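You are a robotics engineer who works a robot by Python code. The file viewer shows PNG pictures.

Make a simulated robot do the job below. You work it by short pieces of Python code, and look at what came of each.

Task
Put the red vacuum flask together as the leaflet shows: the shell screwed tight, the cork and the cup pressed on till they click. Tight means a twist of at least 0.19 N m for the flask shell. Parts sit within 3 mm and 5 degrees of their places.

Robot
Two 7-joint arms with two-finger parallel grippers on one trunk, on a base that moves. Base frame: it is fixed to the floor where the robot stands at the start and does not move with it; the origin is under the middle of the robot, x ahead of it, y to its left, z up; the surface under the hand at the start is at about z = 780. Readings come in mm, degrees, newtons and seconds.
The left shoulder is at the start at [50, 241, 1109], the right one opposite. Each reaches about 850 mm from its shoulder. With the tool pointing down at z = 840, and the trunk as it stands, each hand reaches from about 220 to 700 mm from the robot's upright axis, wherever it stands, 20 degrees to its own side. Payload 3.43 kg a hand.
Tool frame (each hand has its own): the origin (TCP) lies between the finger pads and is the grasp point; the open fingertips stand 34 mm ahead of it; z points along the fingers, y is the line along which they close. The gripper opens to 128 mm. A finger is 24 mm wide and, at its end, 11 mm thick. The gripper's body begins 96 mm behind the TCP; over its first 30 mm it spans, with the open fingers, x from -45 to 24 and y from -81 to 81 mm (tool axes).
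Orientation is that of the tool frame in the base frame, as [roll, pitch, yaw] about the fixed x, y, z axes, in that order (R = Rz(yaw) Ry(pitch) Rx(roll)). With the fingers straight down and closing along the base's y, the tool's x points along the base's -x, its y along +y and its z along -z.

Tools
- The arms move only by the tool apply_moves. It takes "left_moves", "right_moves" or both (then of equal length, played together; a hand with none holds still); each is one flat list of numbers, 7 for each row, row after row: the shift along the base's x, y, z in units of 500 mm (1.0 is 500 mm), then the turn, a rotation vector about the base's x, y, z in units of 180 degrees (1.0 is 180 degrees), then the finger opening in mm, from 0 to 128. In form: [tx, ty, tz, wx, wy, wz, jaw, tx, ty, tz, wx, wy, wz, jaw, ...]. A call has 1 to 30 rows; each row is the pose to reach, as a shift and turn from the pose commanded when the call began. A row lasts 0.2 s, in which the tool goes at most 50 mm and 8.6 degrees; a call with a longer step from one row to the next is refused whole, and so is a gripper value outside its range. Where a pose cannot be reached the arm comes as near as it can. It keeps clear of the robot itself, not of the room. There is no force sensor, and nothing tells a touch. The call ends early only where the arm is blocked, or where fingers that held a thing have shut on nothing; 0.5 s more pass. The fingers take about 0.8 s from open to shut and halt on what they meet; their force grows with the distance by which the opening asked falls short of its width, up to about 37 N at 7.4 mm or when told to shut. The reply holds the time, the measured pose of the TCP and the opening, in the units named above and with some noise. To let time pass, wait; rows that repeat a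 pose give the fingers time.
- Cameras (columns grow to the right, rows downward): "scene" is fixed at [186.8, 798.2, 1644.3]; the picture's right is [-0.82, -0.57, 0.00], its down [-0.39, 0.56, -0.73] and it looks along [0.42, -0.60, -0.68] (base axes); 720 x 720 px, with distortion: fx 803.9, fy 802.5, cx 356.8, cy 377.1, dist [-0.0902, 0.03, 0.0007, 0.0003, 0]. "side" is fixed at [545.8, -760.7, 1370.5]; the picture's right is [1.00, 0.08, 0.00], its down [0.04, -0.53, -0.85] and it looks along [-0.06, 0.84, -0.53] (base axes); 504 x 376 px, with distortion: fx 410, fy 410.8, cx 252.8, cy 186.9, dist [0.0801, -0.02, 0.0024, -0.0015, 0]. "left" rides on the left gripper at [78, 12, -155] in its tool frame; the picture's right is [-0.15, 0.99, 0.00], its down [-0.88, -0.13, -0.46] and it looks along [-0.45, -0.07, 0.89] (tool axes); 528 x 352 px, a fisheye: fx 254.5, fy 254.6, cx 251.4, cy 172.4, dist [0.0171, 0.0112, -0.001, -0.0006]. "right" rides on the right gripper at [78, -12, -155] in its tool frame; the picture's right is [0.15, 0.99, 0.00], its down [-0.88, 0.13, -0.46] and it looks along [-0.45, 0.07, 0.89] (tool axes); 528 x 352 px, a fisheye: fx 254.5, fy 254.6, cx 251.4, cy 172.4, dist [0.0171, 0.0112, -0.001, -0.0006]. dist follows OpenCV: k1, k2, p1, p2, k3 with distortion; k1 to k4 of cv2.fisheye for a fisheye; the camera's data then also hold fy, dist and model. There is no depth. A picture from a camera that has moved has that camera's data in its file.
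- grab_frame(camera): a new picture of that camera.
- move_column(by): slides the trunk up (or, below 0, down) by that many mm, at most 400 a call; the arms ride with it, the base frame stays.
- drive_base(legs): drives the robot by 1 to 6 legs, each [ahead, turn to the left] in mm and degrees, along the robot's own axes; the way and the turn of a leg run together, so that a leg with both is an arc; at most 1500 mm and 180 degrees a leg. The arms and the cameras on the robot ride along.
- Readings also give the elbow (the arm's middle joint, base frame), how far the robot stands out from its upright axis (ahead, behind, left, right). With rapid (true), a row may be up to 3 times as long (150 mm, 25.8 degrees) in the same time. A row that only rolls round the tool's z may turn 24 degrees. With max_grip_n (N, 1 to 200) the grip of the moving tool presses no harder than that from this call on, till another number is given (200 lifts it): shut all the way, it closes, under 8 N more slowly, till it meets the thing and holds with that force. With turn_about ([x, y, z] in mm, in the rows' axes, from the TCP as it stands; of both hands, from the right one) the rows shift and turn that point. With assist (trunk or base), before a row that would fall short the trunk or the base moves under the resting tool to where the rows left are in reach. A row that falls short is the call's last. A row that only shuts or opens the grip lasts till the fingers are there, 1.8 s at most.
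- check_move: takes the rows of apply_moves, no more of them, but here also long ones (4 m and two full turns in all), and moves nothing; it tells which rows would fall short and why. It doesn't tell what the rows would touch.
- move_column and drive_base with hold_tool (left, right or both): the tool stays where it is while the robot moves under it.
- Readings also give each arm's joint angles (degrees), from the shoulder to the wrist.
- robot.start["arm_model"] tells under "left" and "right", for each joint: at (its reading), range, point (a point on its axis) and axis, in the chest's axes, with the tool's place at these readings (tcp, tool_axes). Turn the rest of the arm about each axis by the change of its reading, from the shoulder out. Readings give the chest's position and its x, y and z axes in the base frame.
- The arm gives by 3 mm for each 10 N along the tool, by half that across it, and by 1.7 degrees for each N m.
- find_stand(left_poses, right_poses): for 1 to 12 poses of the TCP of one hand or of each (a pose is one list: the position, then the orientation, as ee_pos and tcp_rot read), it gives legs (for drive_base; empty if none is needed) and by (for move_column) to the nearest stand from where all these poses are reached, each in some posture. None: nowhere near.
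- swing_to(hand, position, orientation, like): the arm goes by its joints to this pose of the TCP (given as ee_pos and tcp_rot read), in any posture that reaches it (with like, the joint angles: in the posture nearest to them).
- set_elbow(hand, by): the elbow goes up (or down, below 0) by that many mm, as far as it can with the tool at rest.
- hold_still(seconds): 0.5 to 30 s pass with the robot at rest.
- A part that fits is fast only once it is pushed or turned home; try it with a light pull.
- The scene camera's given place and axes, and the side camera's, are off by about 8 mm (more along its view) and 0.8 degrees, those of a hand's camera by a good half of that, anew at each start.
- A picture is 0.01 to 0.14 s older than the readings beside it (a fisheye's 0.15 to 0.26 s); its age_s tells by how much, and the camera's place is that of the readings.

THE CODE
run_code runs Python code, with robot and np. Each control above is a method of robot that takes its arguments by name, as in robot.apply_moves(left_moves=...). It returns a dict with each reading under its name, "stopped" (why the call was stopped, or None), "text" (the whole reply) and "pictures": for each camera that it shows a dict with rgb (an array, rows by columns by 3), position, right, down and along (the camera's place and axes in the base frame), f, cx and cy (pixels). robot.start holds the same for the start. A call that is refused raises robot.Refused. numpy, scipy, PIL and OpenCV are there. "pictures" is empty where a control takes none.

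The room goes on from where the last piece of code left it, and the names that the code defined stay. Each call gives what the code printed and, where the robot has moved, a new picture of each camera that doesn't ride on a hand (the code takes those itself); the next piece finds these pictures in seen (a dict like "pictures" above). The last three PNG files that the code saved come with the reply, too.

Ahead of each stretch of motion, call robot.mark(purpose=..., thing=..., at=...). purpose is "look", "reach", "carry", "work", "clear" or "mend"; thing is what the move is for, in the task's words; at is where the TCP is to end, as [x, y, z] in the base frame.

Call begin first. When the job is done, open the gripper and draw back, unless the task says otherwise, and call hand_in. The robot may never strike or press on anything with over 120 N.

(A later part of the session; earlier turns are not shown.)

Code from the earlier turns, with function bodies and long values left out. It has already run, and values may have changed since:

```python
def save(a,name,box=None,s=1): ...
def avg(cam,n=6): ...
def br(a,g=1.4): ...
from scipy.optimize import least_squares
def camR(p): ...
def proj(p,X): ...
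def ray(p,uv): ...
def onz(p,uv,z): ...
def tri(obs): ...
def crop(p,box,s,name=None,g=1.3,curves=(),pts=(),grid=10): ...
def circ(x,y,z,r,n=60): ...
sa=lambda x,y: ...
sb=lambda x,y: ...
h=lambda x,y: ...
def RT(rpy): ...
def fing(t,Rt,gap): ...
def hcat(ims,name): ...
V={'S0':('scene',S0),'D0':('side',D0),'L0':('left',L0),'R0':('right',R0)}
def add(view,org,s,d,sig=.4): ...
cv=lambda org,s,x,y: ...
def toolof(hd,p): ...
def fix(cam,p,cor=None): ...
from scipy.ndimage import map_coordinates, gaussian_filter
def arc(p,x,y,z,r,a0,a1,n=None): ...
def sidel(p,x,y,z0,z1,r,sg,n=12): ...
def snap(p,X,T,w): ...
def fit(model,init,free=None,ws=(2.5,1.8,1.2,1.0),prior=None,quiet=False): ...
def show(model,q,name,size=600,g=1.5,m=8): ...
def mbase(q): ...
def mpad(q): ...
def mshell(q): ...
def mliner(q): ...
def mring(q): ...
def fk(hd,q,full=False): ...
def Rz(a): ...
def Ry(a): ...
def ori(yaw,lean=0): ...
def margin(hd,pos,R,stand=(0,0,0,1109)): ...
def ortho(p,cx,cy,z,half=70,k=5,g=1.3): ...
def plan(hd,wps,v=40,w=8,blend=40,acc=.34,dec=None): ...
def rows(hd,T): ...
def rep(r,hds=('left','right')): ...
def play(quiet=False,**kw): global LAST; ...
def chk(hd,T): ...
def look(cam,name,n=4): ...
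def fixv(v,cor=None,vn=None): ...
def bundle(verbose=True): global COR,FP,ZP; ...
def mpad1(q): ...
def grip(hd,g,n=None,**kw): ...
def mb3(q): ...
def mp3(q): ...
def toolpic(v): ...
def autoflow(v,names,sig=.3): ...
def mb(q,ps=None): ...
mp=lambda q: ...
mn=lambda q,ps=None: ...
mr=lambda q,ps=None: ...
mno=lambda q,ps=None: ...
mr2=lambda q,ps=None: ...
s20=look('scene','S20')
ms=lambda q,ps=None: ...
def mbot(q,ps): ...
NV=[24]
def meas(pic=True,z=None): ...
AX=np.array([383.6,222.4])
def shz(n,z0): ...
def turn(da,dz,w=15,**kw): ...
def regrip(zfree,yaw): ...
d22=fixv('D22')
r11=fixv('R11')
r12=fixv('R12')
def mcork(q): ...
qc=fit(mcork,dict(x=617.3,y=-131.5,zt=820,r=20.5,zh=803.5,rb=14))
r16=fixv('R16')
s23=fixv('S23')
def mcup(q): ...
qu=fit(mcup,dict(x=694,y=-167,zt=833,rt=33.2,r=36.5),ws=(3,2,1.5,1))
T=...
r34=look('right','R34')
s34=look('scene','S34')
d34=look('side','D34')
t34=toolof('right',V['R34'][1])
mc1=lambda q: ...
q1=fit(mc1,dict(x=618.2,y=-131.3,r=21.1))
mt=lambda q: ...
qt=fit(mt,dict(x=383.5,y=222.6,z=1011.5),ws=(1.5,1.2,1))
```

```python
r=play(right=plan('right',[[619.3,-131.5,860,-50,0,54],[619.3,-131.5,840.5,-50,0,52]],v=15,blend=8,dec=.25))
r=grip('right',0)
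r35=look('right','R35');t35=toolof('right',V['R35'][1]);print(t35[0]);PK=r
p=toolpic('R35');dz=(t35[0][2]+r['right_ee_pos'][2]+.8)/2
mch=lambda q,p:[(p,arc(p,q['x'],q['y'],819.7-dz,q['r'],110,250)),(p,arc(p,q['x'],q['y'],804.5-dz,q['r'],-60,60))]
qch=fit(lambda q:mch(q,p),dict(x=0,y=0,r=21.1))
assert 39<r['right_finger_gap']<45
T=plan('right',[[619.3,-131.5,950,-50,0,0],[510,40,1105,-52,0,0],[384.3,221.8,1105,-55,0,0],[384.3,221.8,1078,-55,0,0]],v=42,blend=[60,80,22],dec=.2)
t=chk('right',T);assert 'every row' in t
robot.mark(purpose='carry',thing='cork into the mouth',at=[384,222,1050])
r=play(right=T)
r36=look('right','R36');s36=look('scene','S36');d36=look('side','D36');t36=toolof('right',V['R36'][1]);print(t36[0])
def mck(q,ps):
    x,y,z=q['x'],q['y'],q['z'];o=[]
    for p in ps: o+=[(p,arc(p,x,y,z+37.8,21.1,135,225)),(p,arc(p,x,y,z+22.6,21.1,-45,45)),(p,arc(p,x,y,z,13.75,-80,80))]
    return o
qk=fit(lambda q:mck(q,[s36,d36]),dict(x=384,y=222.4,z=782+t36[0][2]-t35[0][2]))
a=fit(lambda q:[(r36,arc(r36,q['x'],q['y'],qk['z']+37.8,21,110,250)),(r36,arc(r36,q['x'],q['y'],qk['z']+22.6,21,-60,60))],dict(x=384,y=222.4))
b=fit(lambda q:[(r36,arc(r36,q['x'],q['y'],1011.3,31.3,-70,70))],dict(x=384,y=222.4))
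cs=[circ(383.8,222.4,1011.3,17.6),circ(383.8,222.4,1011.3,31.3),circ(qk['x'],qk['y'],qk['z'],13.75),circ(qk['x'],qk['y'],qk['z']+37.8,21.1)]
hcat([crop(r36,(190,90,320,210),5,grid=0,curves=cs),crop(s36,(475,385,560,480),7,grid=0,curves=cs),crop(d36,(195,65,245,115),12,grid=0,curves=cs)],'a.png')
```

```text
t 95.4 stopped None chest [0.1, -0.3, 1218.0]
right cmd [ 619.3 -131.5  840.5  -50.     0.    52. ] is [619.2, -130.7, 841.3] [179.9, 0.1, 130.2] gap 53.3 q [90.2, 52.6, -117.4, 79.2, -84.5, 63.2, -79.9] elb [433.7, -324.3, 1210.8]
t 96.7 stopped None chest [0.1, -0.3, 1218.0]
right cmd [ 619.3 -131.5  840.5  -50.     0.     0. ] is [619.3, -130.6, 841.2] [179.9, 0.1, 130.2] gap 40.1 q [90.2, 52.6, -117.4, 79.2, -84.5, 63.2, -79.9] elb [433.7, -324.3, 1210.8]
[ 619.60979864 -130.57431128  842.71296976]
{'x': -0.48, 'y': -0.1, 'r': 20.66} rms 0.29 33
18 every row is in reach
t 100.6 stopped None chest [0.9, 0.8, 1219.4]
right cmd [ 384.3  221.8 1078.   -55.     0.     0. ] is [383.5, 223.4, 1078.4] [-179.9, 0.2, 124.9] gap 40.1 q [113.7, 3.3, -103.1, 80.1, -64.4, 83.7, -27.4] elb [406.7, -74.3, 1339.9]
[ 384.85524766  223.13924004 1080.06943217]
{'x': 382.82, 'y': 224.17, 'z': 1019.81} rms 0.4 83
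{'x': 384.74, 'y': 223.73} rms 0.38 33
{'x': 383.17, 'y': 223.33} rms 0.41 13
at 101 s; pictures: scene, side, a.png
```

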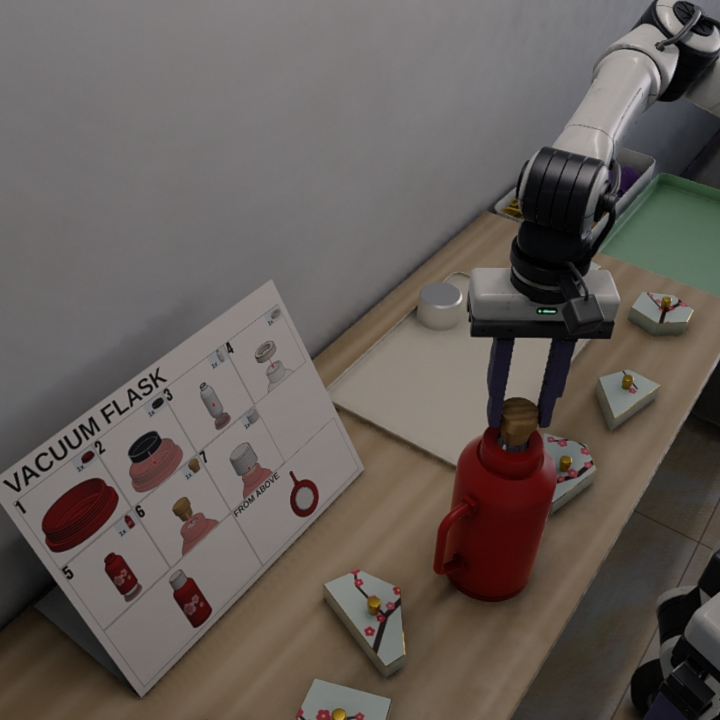

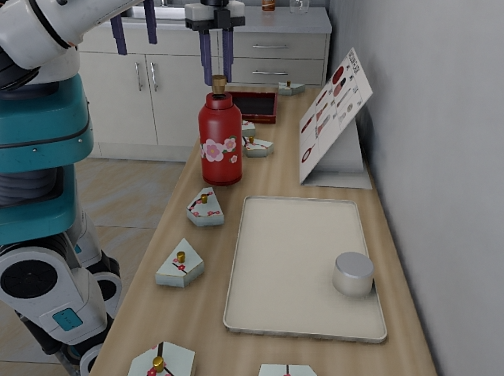

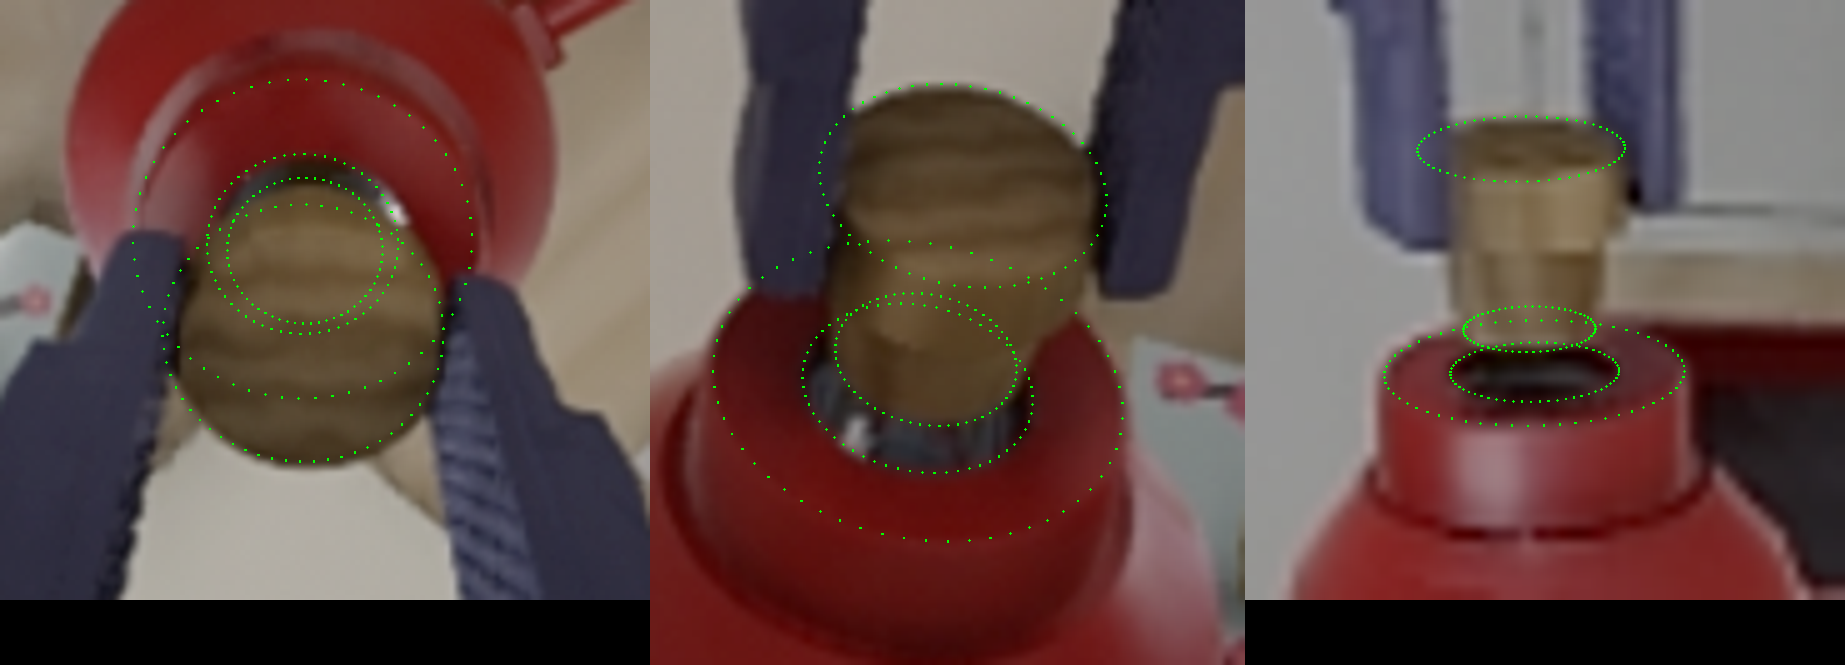

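```python
robot.mark(purpose='work',thing='press the cork home',at=[385,221,1048])
T=plan('right',[[384.9,220.7,1072,-55,0,0],[384.9,220.7,1040,-55,0,0]],v=5,blend=3,acc=.5,dec=.25)
r=play(right=T)
def corkpic(n,z):
    rr=look('right','R%d'%n);ss=look('scene','S%d'%n);dd=look('side','D%d'%n);t=toolof('right',V['R%d'%n][1]);print(t[0])
    cs=[circ(383.8,222.4,1011.3,31.3),circ(383.8,222.4,z,21.1)]
    fit(lambda q:[(p,arc(p,383.8,222.4,q['z'],21.1,145,215)) for p in(ss,dd)],dict(z=z))
    hcat([crop(rr,(190,90,320,210),5,grid=0,g=1.6),crop(ss,(475,395,560,490),7,grid=0,curves=cs,g=1.7),crop(dd,(195,70,245,120),12,grid=0,g=1.6)],'a.png')
    return rr,ss,dd
_=corkpic(37,1027)
```

```text
t 102.8 stopped None chest [-0.3, -0.9, 1219.6]
right cmd [ 384.9  220.7 1040.   -55.     0.     0. ] is [381.7, 221.6, 1047.2] [179.8, 0.1, 125.0] gap 40.1 q [111.0, 3.7, -104.9, 82.3, -67.3, 80.3, -26.1] elb [413.5, -73.0, 1327.5]
[ 383.76374866  221.85336678 1049.75865619]
{'z': 1025.67} rms 0.3 15
at 103 s; pictures: scene, side, a.png
```

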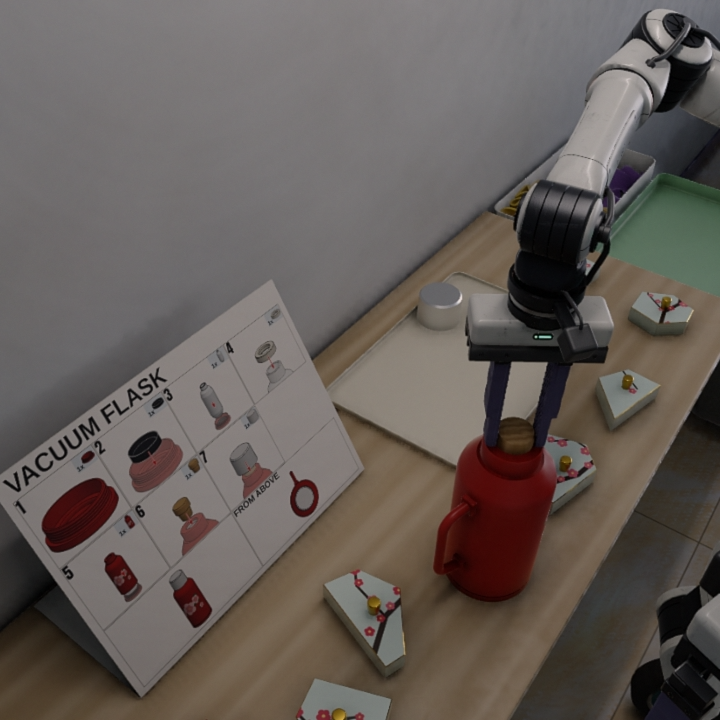

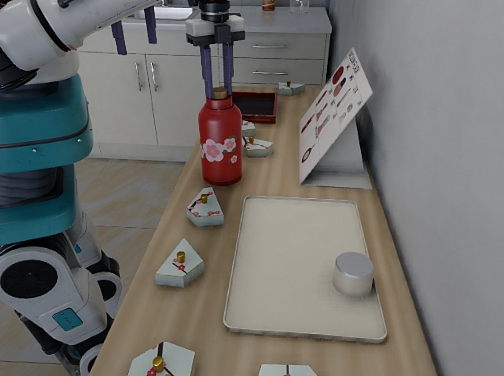

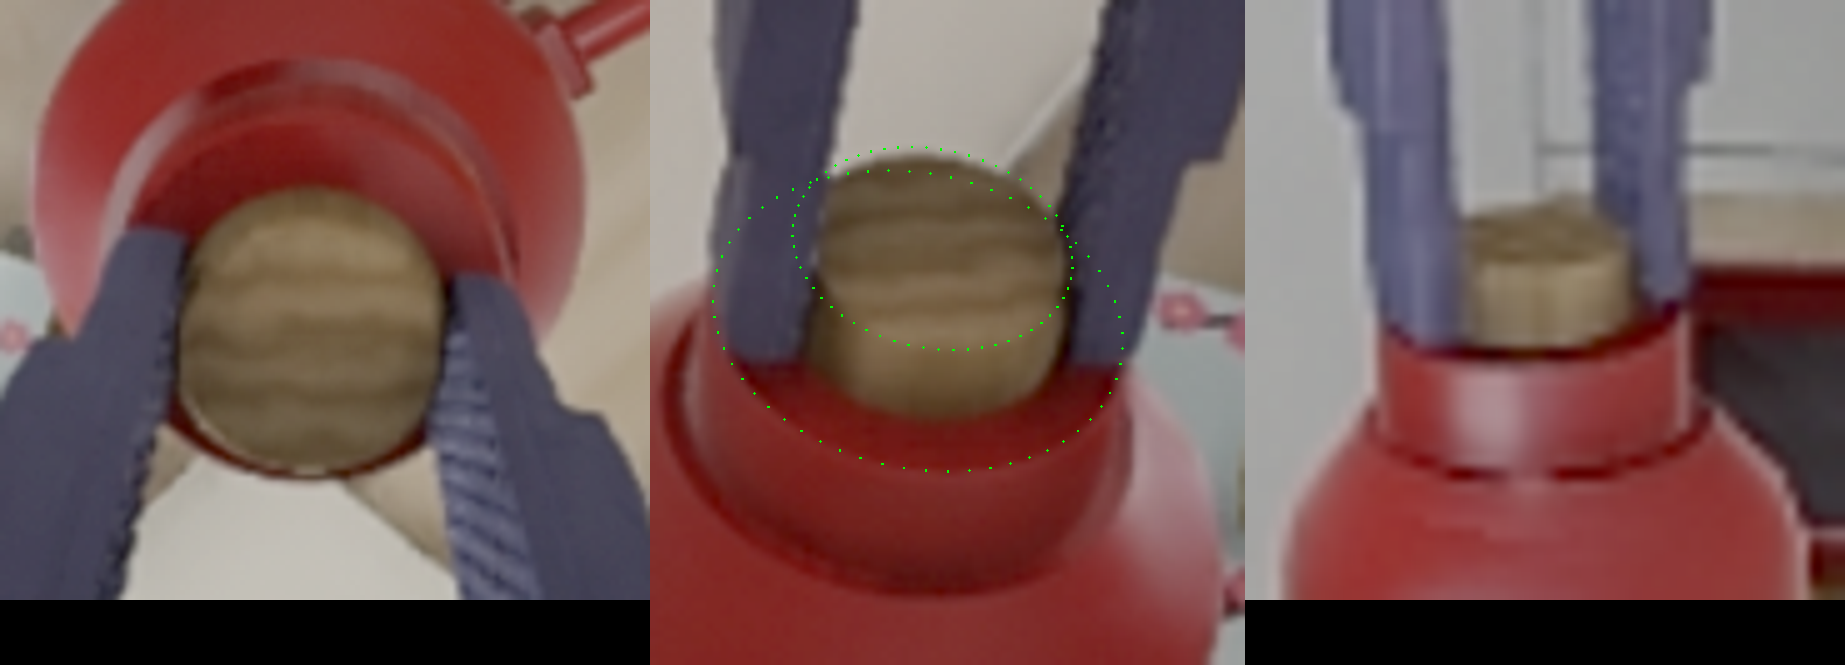

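```python
robot.mark(purpose='work',thing='light pull on the cork',at=[385,221,1050])
r=play(right=plan('right',[[384.9,221,1050.5,-55,0,0]],v=4,acc=.6,dec=.3))
_=corkpic(38,1027)
def shift(a,b,box):
    A=V[a][1]['rgb'].astype(np.float32);B=V[b][1]['rgb'].astype(np.float32)
    yy,xx=np.mgrid[box[1]:box[3],box[0]:box[2]]
    A=gaussian_filter(A,(.7,.7,0));B=gaussian_filter(B,(.7,.7,0))
    def f(x): return np.concatenate([(map_coordinates(B[...,c],[yy+x[1],xx+x[0]],order=1)*x[2]-A[yy,xx,c]).ravel() for c in range(3)])
    return least_squares(f,[.01,.01,1],loss='soft_l1',f_scale=5,diff_step=1e-1).x[:2].round(2)
print('flowers side',shift('D36','D37',(205,140,235,162)),shift('D36','D38',(205,140,235,162)))
print('cork side',shift('D37','D38',(215,90,224,101)),'cork scene',shift('S37','S38',(503,414,530,458)),'handle',shift('S37','S38',(432,500,452,560)))
print('hand: shell',shift('R37','R38',(225,96,285,120)),'cork',shift('R37','R38',(232,135,272,178)))
```

```text
t 103.8 stopped None chest [-0.1, -0.9, 1219.5]
right cmd [ 384.9  221.  1050.5  -55.     0.     0. ] is [381.8, 221.7, 1047.4] [-180.0, 0.1, 125.2] gap 40.1 q [111.1, 3.7, -104.8, 82.4, -67.1, 80.5, -26.0] elb [413.5, -73.0, 1327.5]
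[ 385.03554677  220.94951988 1048.75521568]
{'z': 1026.5} rms 0.24 14
flowers side [-0.03  0.03] [-0.03 -0.08]
cork side [ 0.36 -0.31] cork scene [ 0.15 -0.55] handle [ 0.13 -0.55]
hand: shell [0.09 0.  ] cork [0.   0.02]
at 104 s; pictures: scene, side, a.png
```

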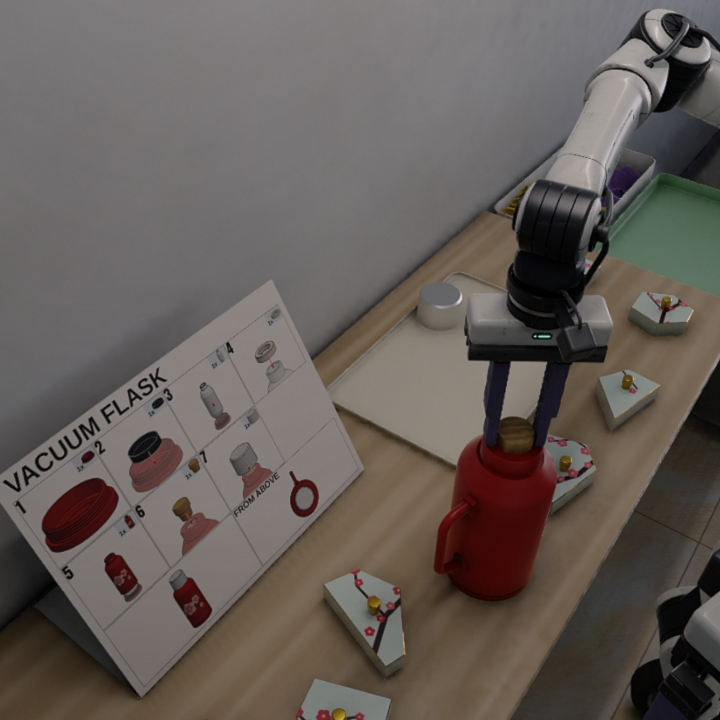

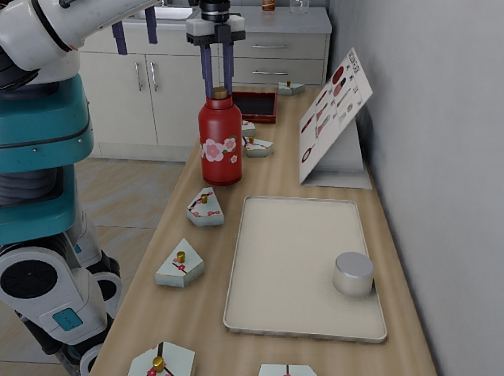

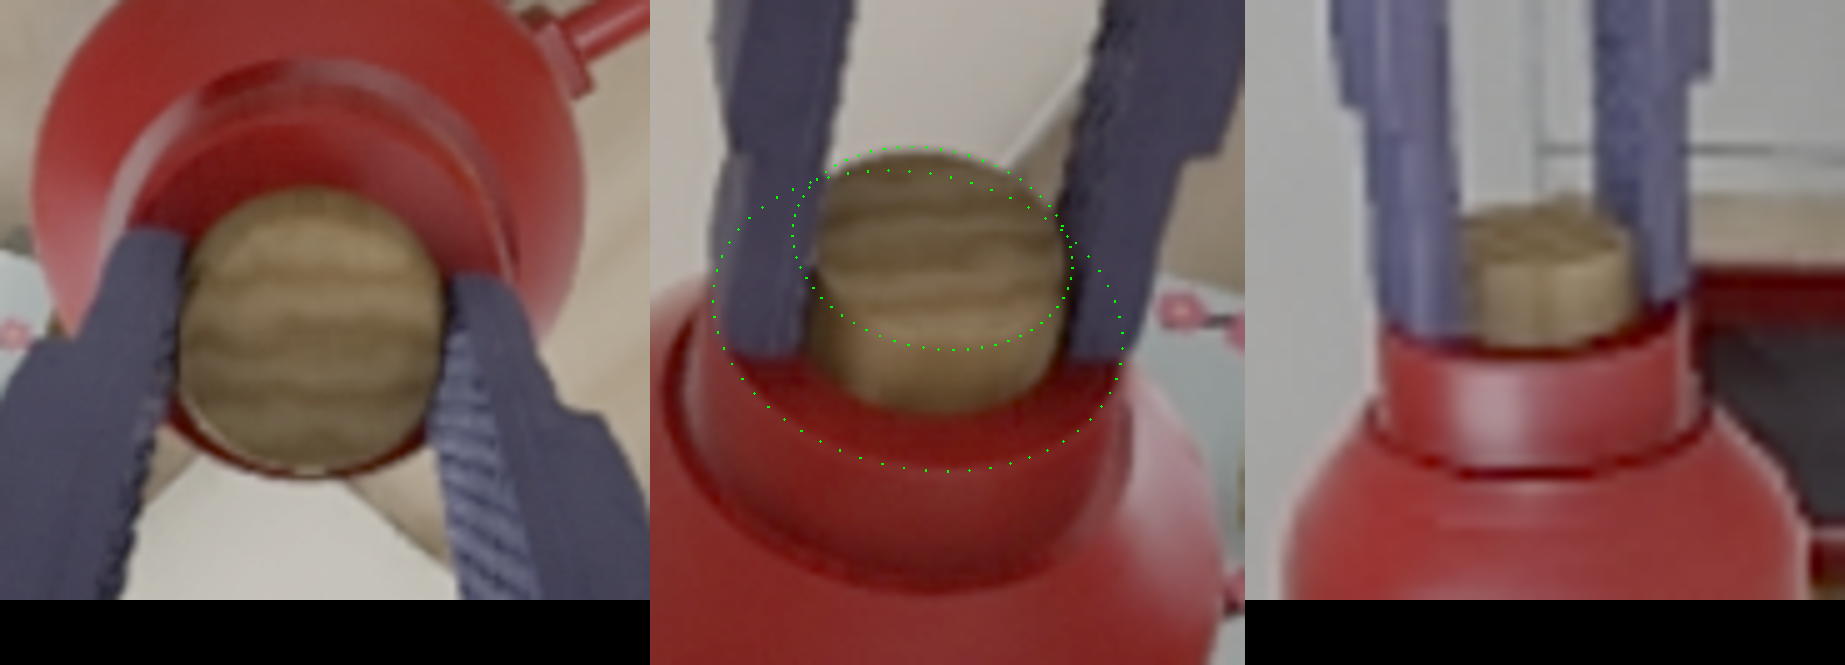

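```python
robot.mark(purpose='clear',thing='cork',at=[385,221,1100])
r=play(right=[[384.6,221.3,1047.3,-55,0,0],[384.6,221.3,1047.3,-55,0,62]])
T=plan('right',[[384.6,221.3,1112,-55,0,66],[530,40,1095,-35,0,92],[694.9,-166.4,960,-15,0,92],[694.9,-166.4,886,-15,0,92]],v=42,blend=[32,90,50],dec=.25)
t=chk('right',T);assert 'every row' in t
robot.mark(purpose='reach',thing='cup',at=[695,-166,842])
r=play(right=T)
r41=look('right','R41');s41=look('scene','S41');d41=look('side','D41');t41=toolof('right',V['R41'][1]);print(t41[0])
mu=lambda q:[(r41,arc(r41,q['x'],q['y'],833,q['r'],0,352))]
q1=fit(mu,dict(x=694.9,y=-166.4,r=33.1))
qf=fit(lambda q:[(p,arc(p,q['x'],q['y'],779.24,55.5,-85,85)) for p in(s41,d41)],dict(x=AX[0],y=AX[1]))
print(shift('S34','S41',(478,455,548,485)))
hcat([crop(r41,(180,70,330,210),5,grid=0,g=1,curves=[mu(q1)[0][1][0]]),crop(s41,(475,395,560,490),7,grid=0,g=1.5,curves=[circ(383.8,222.4,1011.3,31.3),circ(383.8,222.4,1011.3,21.1)])],'a.png')
```

```text
t 105.1 stopped None chest [-0.5, -1.2, 1219.8]
right cmd [ 384.6  221.3 1047.3  -55.     0.    62. ] is [384.0, 222.8, 1048.2] [180.0, 0.1, 125.0] gap 62.5 q [111.0, 3.6, -104.8, 82.1, -67.1, 80.6, -26.1] elb [413.5, -73.0, 1327.5]
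18 every row is in reach
t 109.1 stopped None chest [-0.8, -0.2, 1219.6]
right cmd [ 694.9 -166.4  886.   -15.     0.    92. ] is [694.5, -166.5, 887.1] [-179.8, 0.0, 165.1] gap 91.6 q [88.1, 48.1, -108.2, 56.4, -80.0, 73.2, -133.0] elb [437.1, -299.7, 1209.7]
[ 694.3953222  -166.07150094  888.09075796]
{'x': 695.19, 'y': -166.15, 'r': 33.37} rms 0.39 44
{'x': 383.48, 'y': 222.48} rms 0.23 44
[ 0.05 -0.  ]
at 109 s; pictures: scene, side, a.png
```

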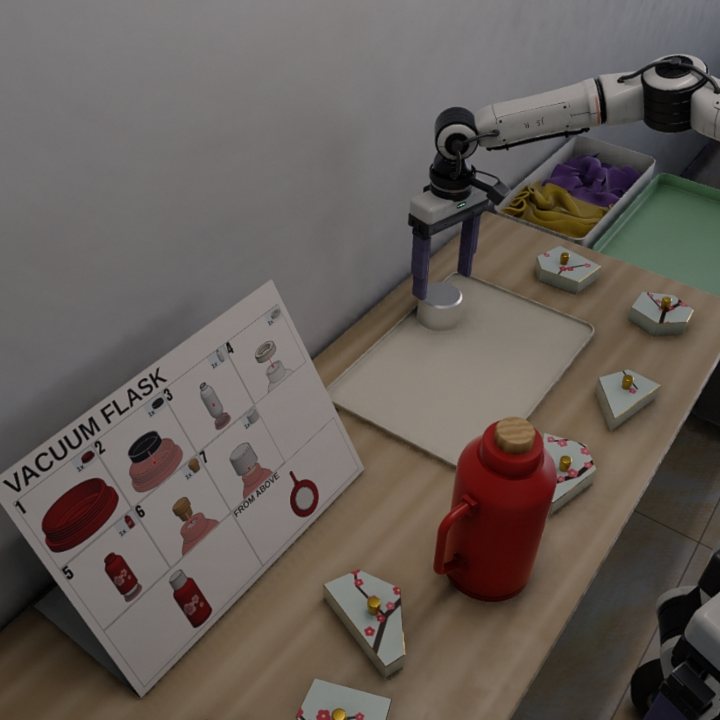

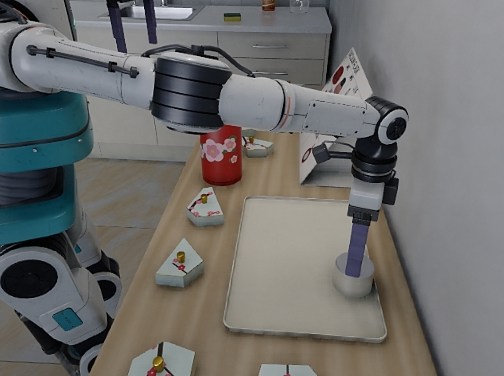

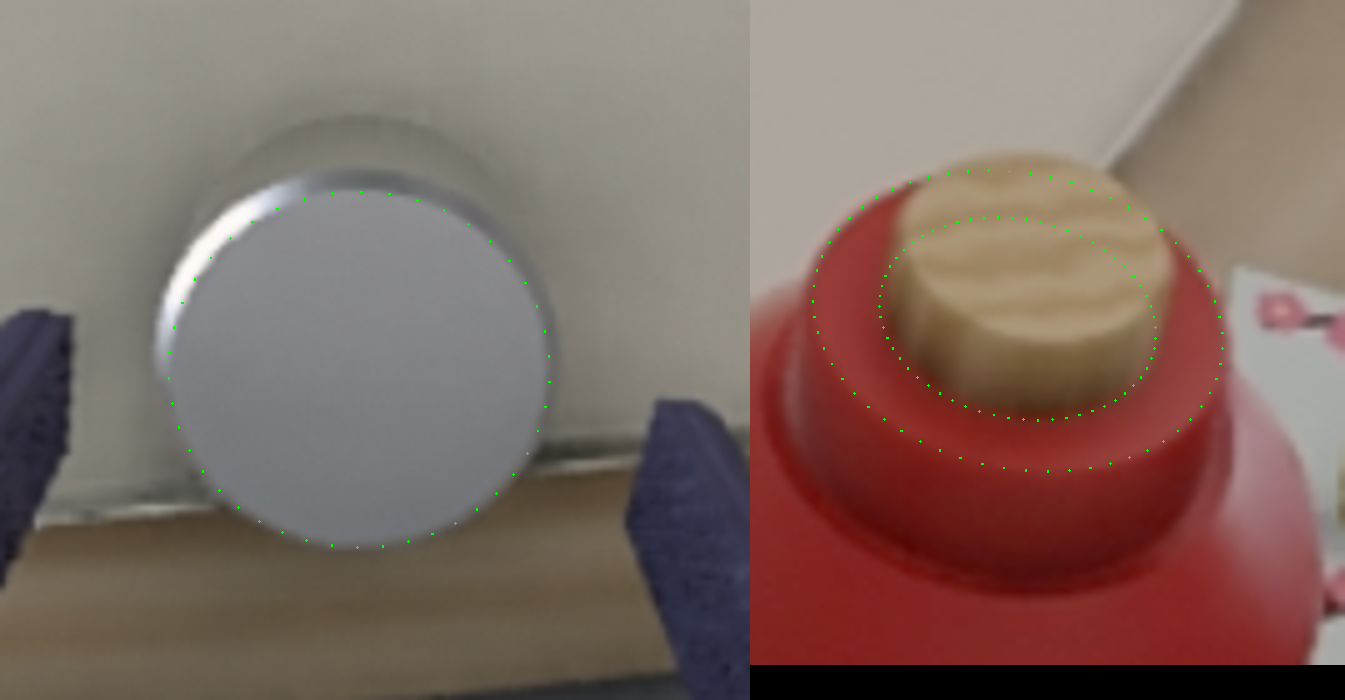

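```python
r=play(right=plan('right',[[695.3,-166.6,866,-15,0,86],[695.3,-166.6,841,-15,0,84]],v=17,blend=8,dec=.25))
r=grip('right',0)
r42=look('right','R42');t42=toolof('right',V['R42'][1]);print(t42[0])
p=toolpic('R42');dz=(t42[0][2]+r['right_ee_pos'][2]+.8)/2
quh=fit(lambda q:[(p,arc(p,q['x'],q['y'],833-dz,q['r'],0,352))],dict(x=0,y=0,r=33.3))
assert 68<r['right_finger_gap']<76
T=plan('right',[[695.3,-166.6,960,-15,0,0],[535,40,1120,-25,0,0],[384.7,221.3,1120,-35,0,0],[384.7,221.3,1078,-35,0,0]],v=42,blend=[60,80,24],dec=.2)
t=chk('right',T);assert 'every row' in t
robot.mark(purpose='carry',thing='cup onto the neck',at=[384,222,1050])
r=play(right=T)
r43=look('right','R43');s43=look('scene','S43');d43=look('side','D43');t43=toolof('right',V['R43'][1]);print(t43[0])
def mcu(q,ps):
    x,y,z=q['x'],q['y'],q['z'];o=[]
    for p in ps: o+=[(p,arc(p,x,y,z+51,33.3,140,220)),(p,arc(p,x,y,z,q['r'],-80,80))]+[(p,sidel(p,x,y,z+2,z+16,q['r'],sg,6)) for sg in(-1,1)]
    return o
qk=fit(lambda q:mcu(q,[s43,d43]),dict(x=384,y=222.4,z=782+t43[0][2]-t42[0][2],r=36.3))
a=fit(lambda q:[(r43,arc(r43,q['x'],q['y'],qk['z']+51,33.3,0,352))],dict(x=384,y=222.4))
b=fit(lambda q:[(r43,arc(r43,q['x'],q['y'],989,35.5,-50,50))],dict(x=384,y=222.4))
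cs=[circ(383.8,222.4,989,35.5),circ(qk['x'],qk['y'],qk['z'],qk['r']),circ(qk['x'],qk['y'],qk['z']+51,33.3)]
hcat([crop(r43,(190,80,320,225),5,grid=0,curves=cs),crop(s43,(470,370,570,490),6,grid=0,curves=cs),crop(d43,(195,60,245,120),12,grid=0,curves=cs)],'a.png')
```

```text
t 110.6 stopped None chest [1.2, -0.1, 1221.0]
right cmd [ 695.3 -166.6  841.   -15.     0.    84. ] is [694.6, -165.6, 841.0] [-179.7, -0.1, 165.1] gap 85.3 q [83.5, 45.2, -110.5, 51.6, -77.6, 67.8, -135.2] elb [442.1, -286.8, 1191.0]
t 111.8 stopped None chest [1.1, -0.2, 1221.0]
right cmd [ 695.3 -166.6  841.   -15.     0.     0. ] is [694.6, -165.9, 841.0] [-179.7, 0.0, 165.1] gap 72.5 q [83.5, 45.2, -110.5, 51.7, -77.6, 67.8, -135.2] elb [442.1, -286.8, 1191.0]
[ 694.3132958  -165.42496494  842.19603584]
{'x': 1.09, 'y': 0.36, 'r': 33.31} rms 0.28 43
20 every row is in reach
t 116.2 stopped None chest [-0.5, -0.6, 1220.4]
right cmd [ 384.7  221.3 1078.   -35.     0.     0. ] is [382.6, 223.8, 1078.3] [-179.9, -0.1, 145.0] gap 72.5 q [113.1, 3.7, -102.2, 80.6, -65.4, 84.1, -46.6] elb [408.3, -77.4, 1338.6]
[ 383.45197994  222.2837785  1078.64618283]
{'x': 383.02, 'y': 222.73, 'z': 1018.66, 'r': 36.59} rms 0.22 77
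{'x': 384.59, 'y': 221.87} rms 0.36 46
{'x': 382.18, 'y': 223.35} rms 0.15 12
at 116 s; pictures: scene, side, a.png
```

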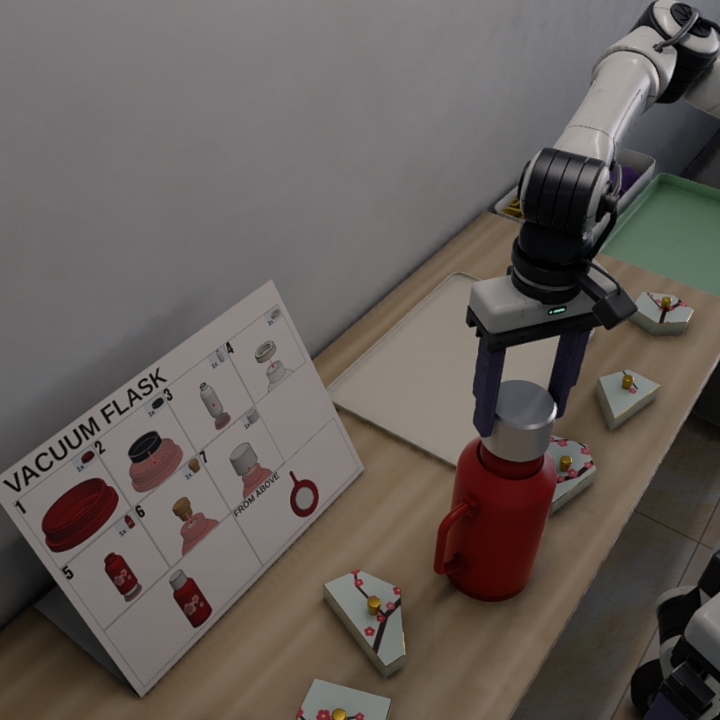

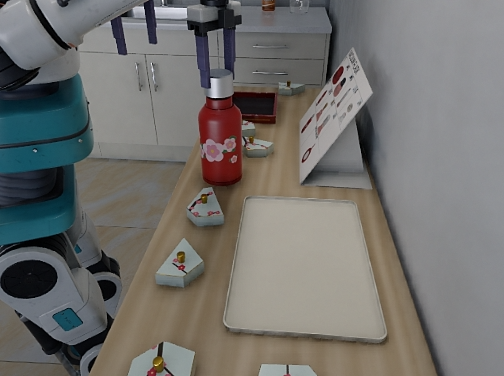

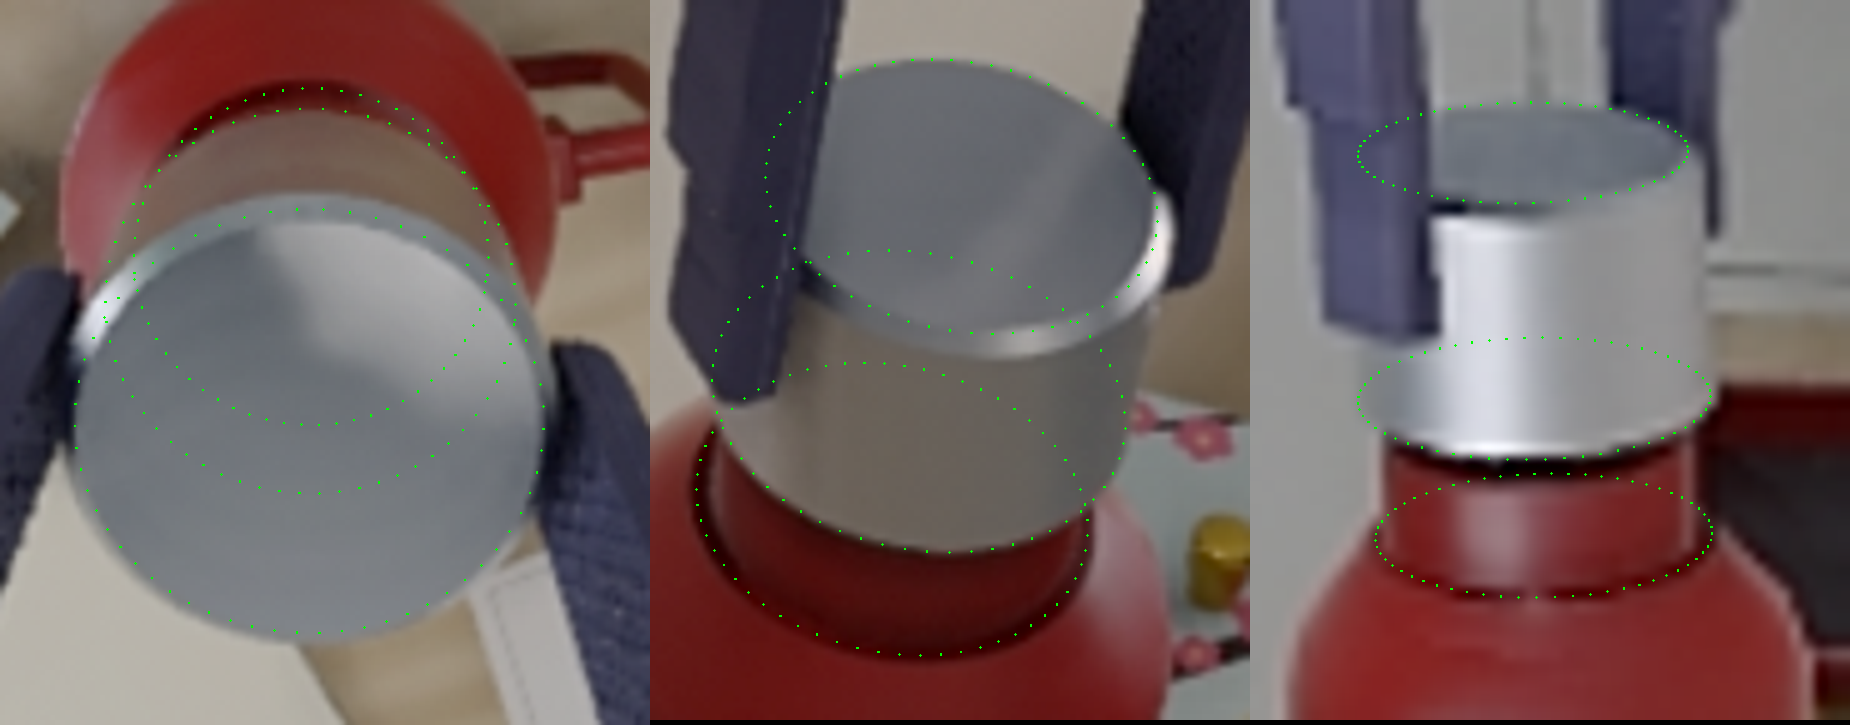

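```python
robot.mark(purpose='work',thing='press the cup home',at=[385,221,1046])
r=play(right=plan('right',[[385,221,1075,-35,0,0],[385,221,1063,-35,0,0]],v=5,blend=2,acc=.5,dec=.6))
assert r['right_ee_pos'][2]<1066.5
r=play(right=plan('right',[[385,221,1041,-35,0,0]],v=5,acc=.6,dec=.25))
def cuppic(n,z):
    rr=look('right','R%d'%n);ss=look('scene','S%d'%n);dd=look('side','D%d'%n);t=toolof('right',V['R%d'%n][1]);print(t[0])
    q=fit(lambda q:mcu(q,[ss,dd]),dict(x=383.7,y=222.4,z=z,r=36.5),['x','y','z'])
    hcat([crop(rr,(190,80,320,225),5,grid=0),crop(ss,(470,385,570,505),6,grid=0,g=1.6),crop(dd,(195,65,245,125),12,grid=0)],'a.png')
cuppic(44,r['right_ee_pos'][2]-59.6)
```

```text
t 117.2 stopped None chest [-0.6, -0.7, 1220.4]
right cmd [ 385.  221. 1063.  -35.    0.    0.] is [383.6, 220.2, 1063.1] [-179.9, 0.0, 145.0] gap 72.5 q [111.8, 3.8, -103.1, 81.6, -66.6, 82.6, -46.2] elb [410.6, -75.8, 1329.9]
t 118.7 stopped None chest [-1.3, -0.3, 1219.9]
right cmd [ 385.  221. 1041.  -35.    0.    0.] is [382.8, 222.3, 1047.4] [-179.9, -0.2, 145.0] gap 72.5 q [110.2, 3.8, -104.0, 82.2, -67.9, 81.0, -45.8] elb [415.3, -74.9, 1321.3]
[ 384.26112017  221.56816744 1048.66287507]
{'x': 383.19, 'y': 222.35, 'z': 987.57} rms 0.28 79
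at 119 s; pictures: scene, side, a.png
```

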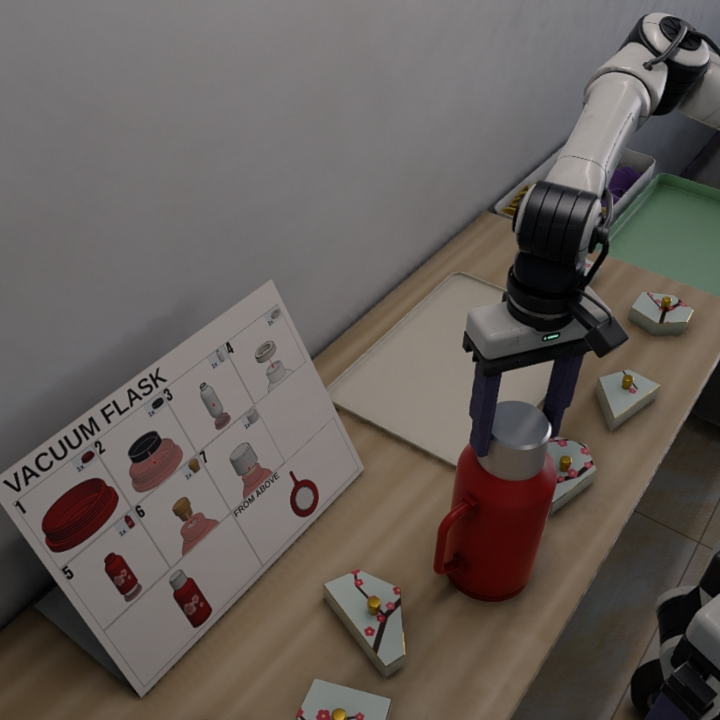

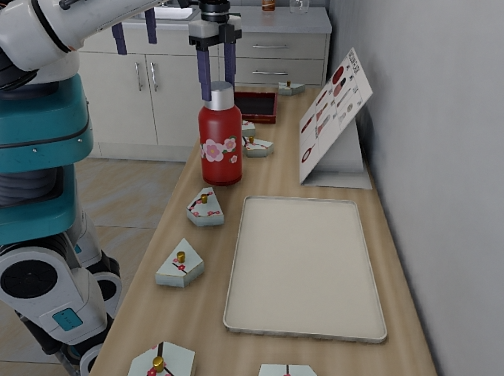

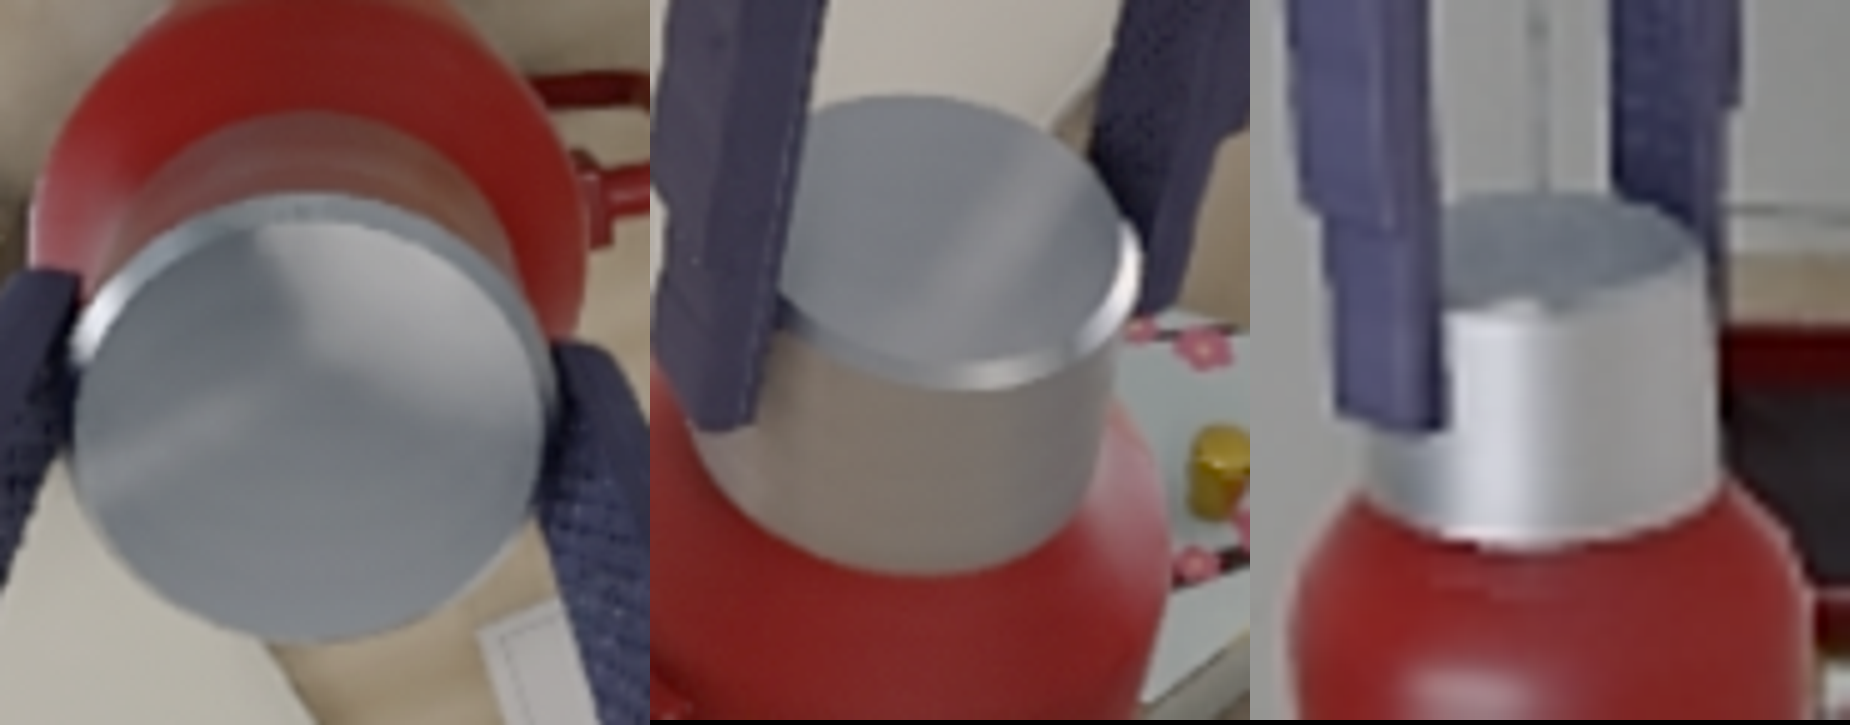

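```python
robot.mark(purpose='work',thing='light pull on the cup',at=[385,221,1051])
r=play(right=plan('right',[[384.7,221.3,1051.3,-35,0,0]],v=4,acc=.6,dec=.3))
cuppic(45,988.5)
print('flowers side',shift('D44','D45',(205,140,235,162)),'cup side',shift('D44','D45',(213,78,232,114)),'foot side',shift('D44','D45',(208,179,236,189)))
print('cup scene',shift('S44','S45',(500,398,548,455)),'handle',shift('S44','S45',(432,500,452,560)),'foot',shift('S44','S45',(460,590,515,606)))
print('hand: handle',shift('R44','R45',(298,90,325,132)),'cup',shift('R44','R45',(215,115,290,212)))
```

```text
t 119.9 stopped None chest [0.3, -0.9, 1219.9]
right cmd [ 384.7  221.3 1051.3  -35.     0.     0. ] is [383.6, 221.5, 1048.7] [-179.7, 0.1, 144.8] gap 72.5 q [110.4, 3.8, -103.9, 82.2, -67.8, 81.4, -45.7] elb [414.1, -76.3, 1320.5]
[ 383.80212392  221.78022942 1050.3536448 ]
{'x': 383.79, 'y': 221.35, 'z': 988.8} rms 0.27 80
flowers side [ 0.16 -0.23] cup side [ 0.26 -0.33] foot side [0.1 0.2]
cup scene [ 0.06 -1.6 ] handle [ 0.04 -1.59] foot [ 0.17 -1.68]
hand: handle [ 0.03 -0.02] cup [0.09 0.03]
at 120 s; pictures: scene, side, a.png
```

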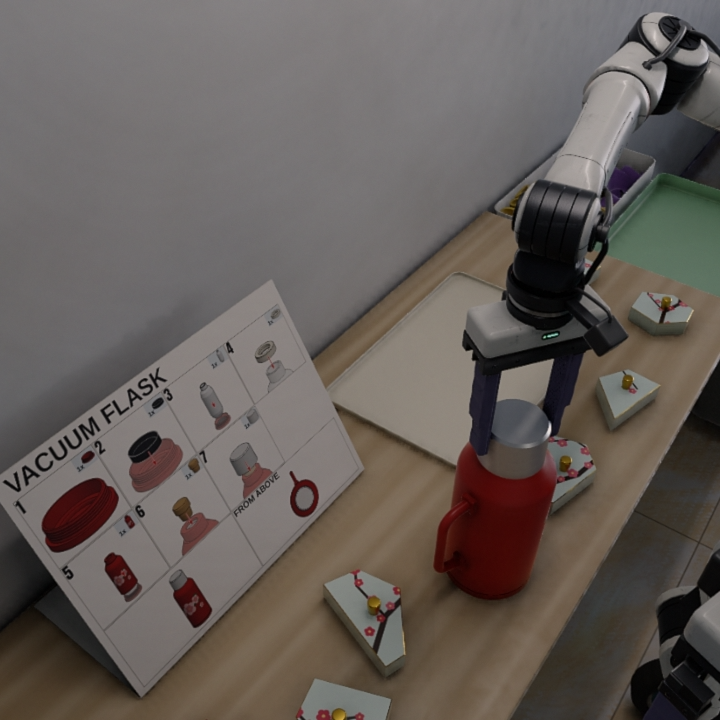

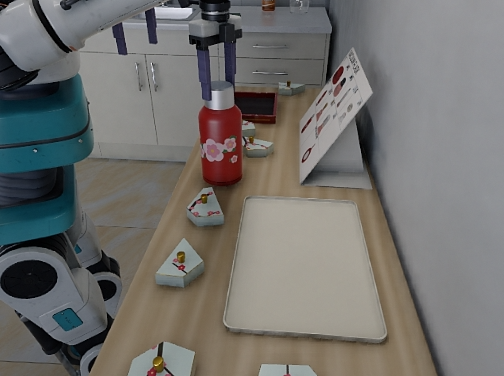

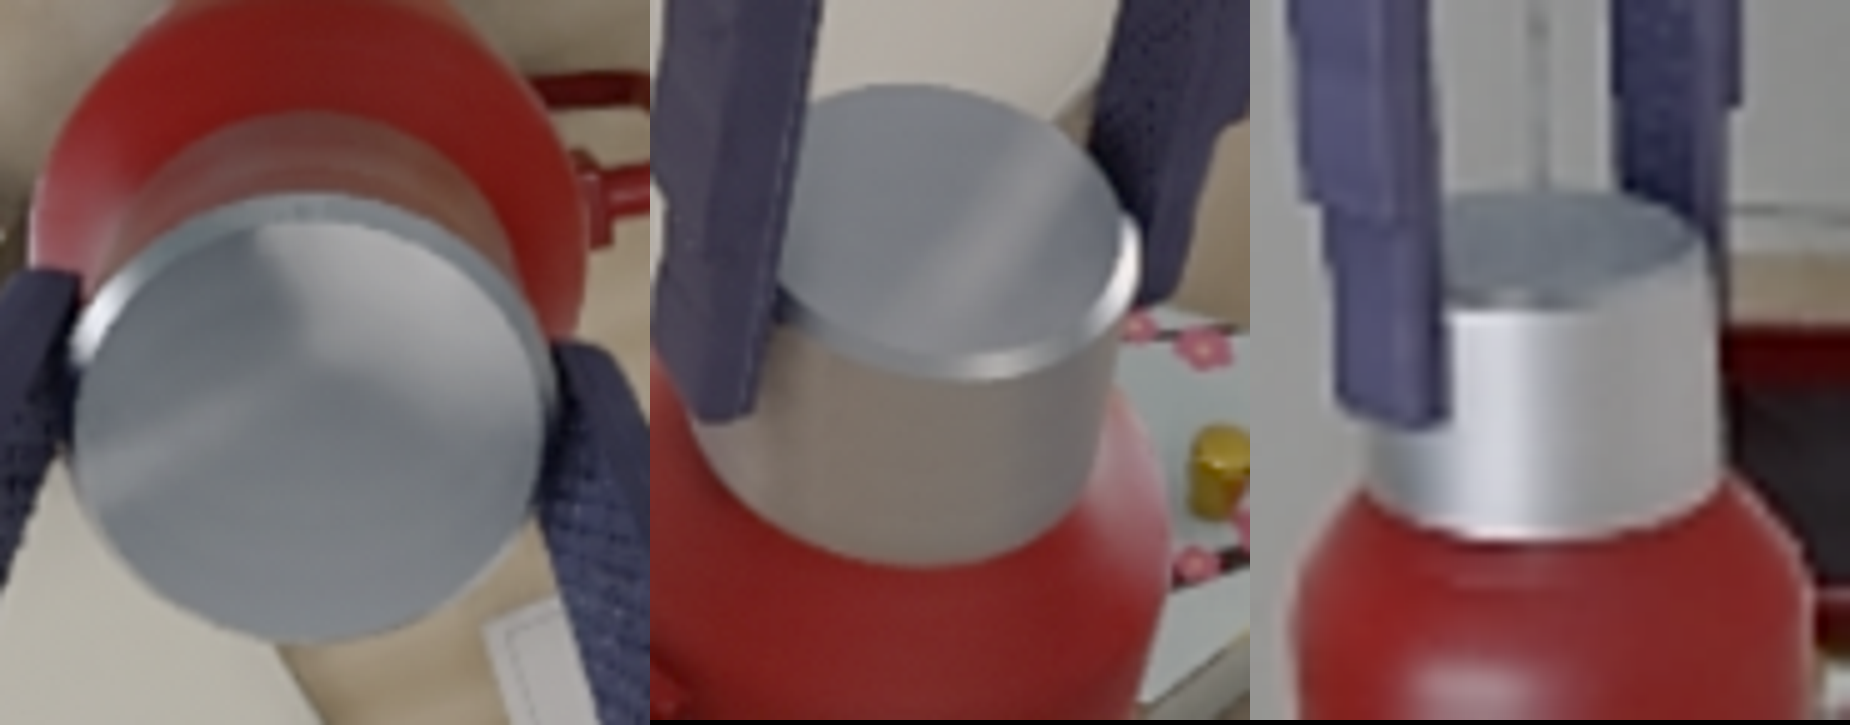

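```python
robot.mark(purpose='clear',thing='finished flask',at=[410,-10,1150])
r=play(right=[[384.7,221.3,1048.5,-35,0,0],[384.7,221.3,1046.8,-35,0,0],[384.7,221.3,1046.8,-35,0,104]])
assert r['right_finger_gap']>90
T=plan('right',[[384.7,221.3,1140,-35,0,128],[410,-10,1150,-35,0,128]],v=40,blend=45,dec=.25)
t=chk('right',T);assert 'every row' in t
r=play(right=T)
s46=look('scene','S46');d46=look('side','D46');r46=look('right','R46')
qf=fit(lambda q:[(p,arc(p,q['x'],q['y'],779.24,55.5,-85,85)) for p in(s46,d46)],dict(x=AX[0],y=AX[1]))
qk=fit(lambda q:mcu(q,[s46,d46]),dict(x=qf['x'],y=qf['y'],z=988,r=36.5),['x','y','z'])
hcat([crop(s46,(420,380,580,615),4,grid=0,g=1.6),crop(d46,(185,65,260,195),7,grid=0)],'a.png')
save(np.clip(128+2*(s46['rgb'].astype(int)-V['S10'][1]['rgb']),0,255).astype(np.uint8),'b.png')
```

```text
t 120.9 stopped None chest [-0.1, -1.2, 1220.1]
right cmd [ 384.7  221.3 1046.8  -35.     0.   104. ] is [385.2, 222.2, 1048.3] [-179.9, -0.1, 144.9] gap 103.7 q [110.2, 3.8, -103.9, 82.2, -68.0, 81.2, -45.8] elb [415.8, -76.3, 1323.9]
11 every row is in reach
t 123.7 stopped None chest [-0.1, -1.2, 1219.8]
right cmd [ 410.  -10. 1150.  -35.    0.  128.] is [409.0, -9.1, 1150.6] [-180.0, -0.1, 144.9] gap 127.5 q [125.2, 46.2, -98.7, 114.7, -61.0, 95.4, -51.8] elb [407.1, -308.5, 1346.6]
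{'x': 384.65, 'y': 221.53} rms 0.19 44
{'x': 384.72, 'y': 221.96, 'z': 987.61} rms 0.35 85
at 124 s; pictures: scene, side, a.png, b.png
```

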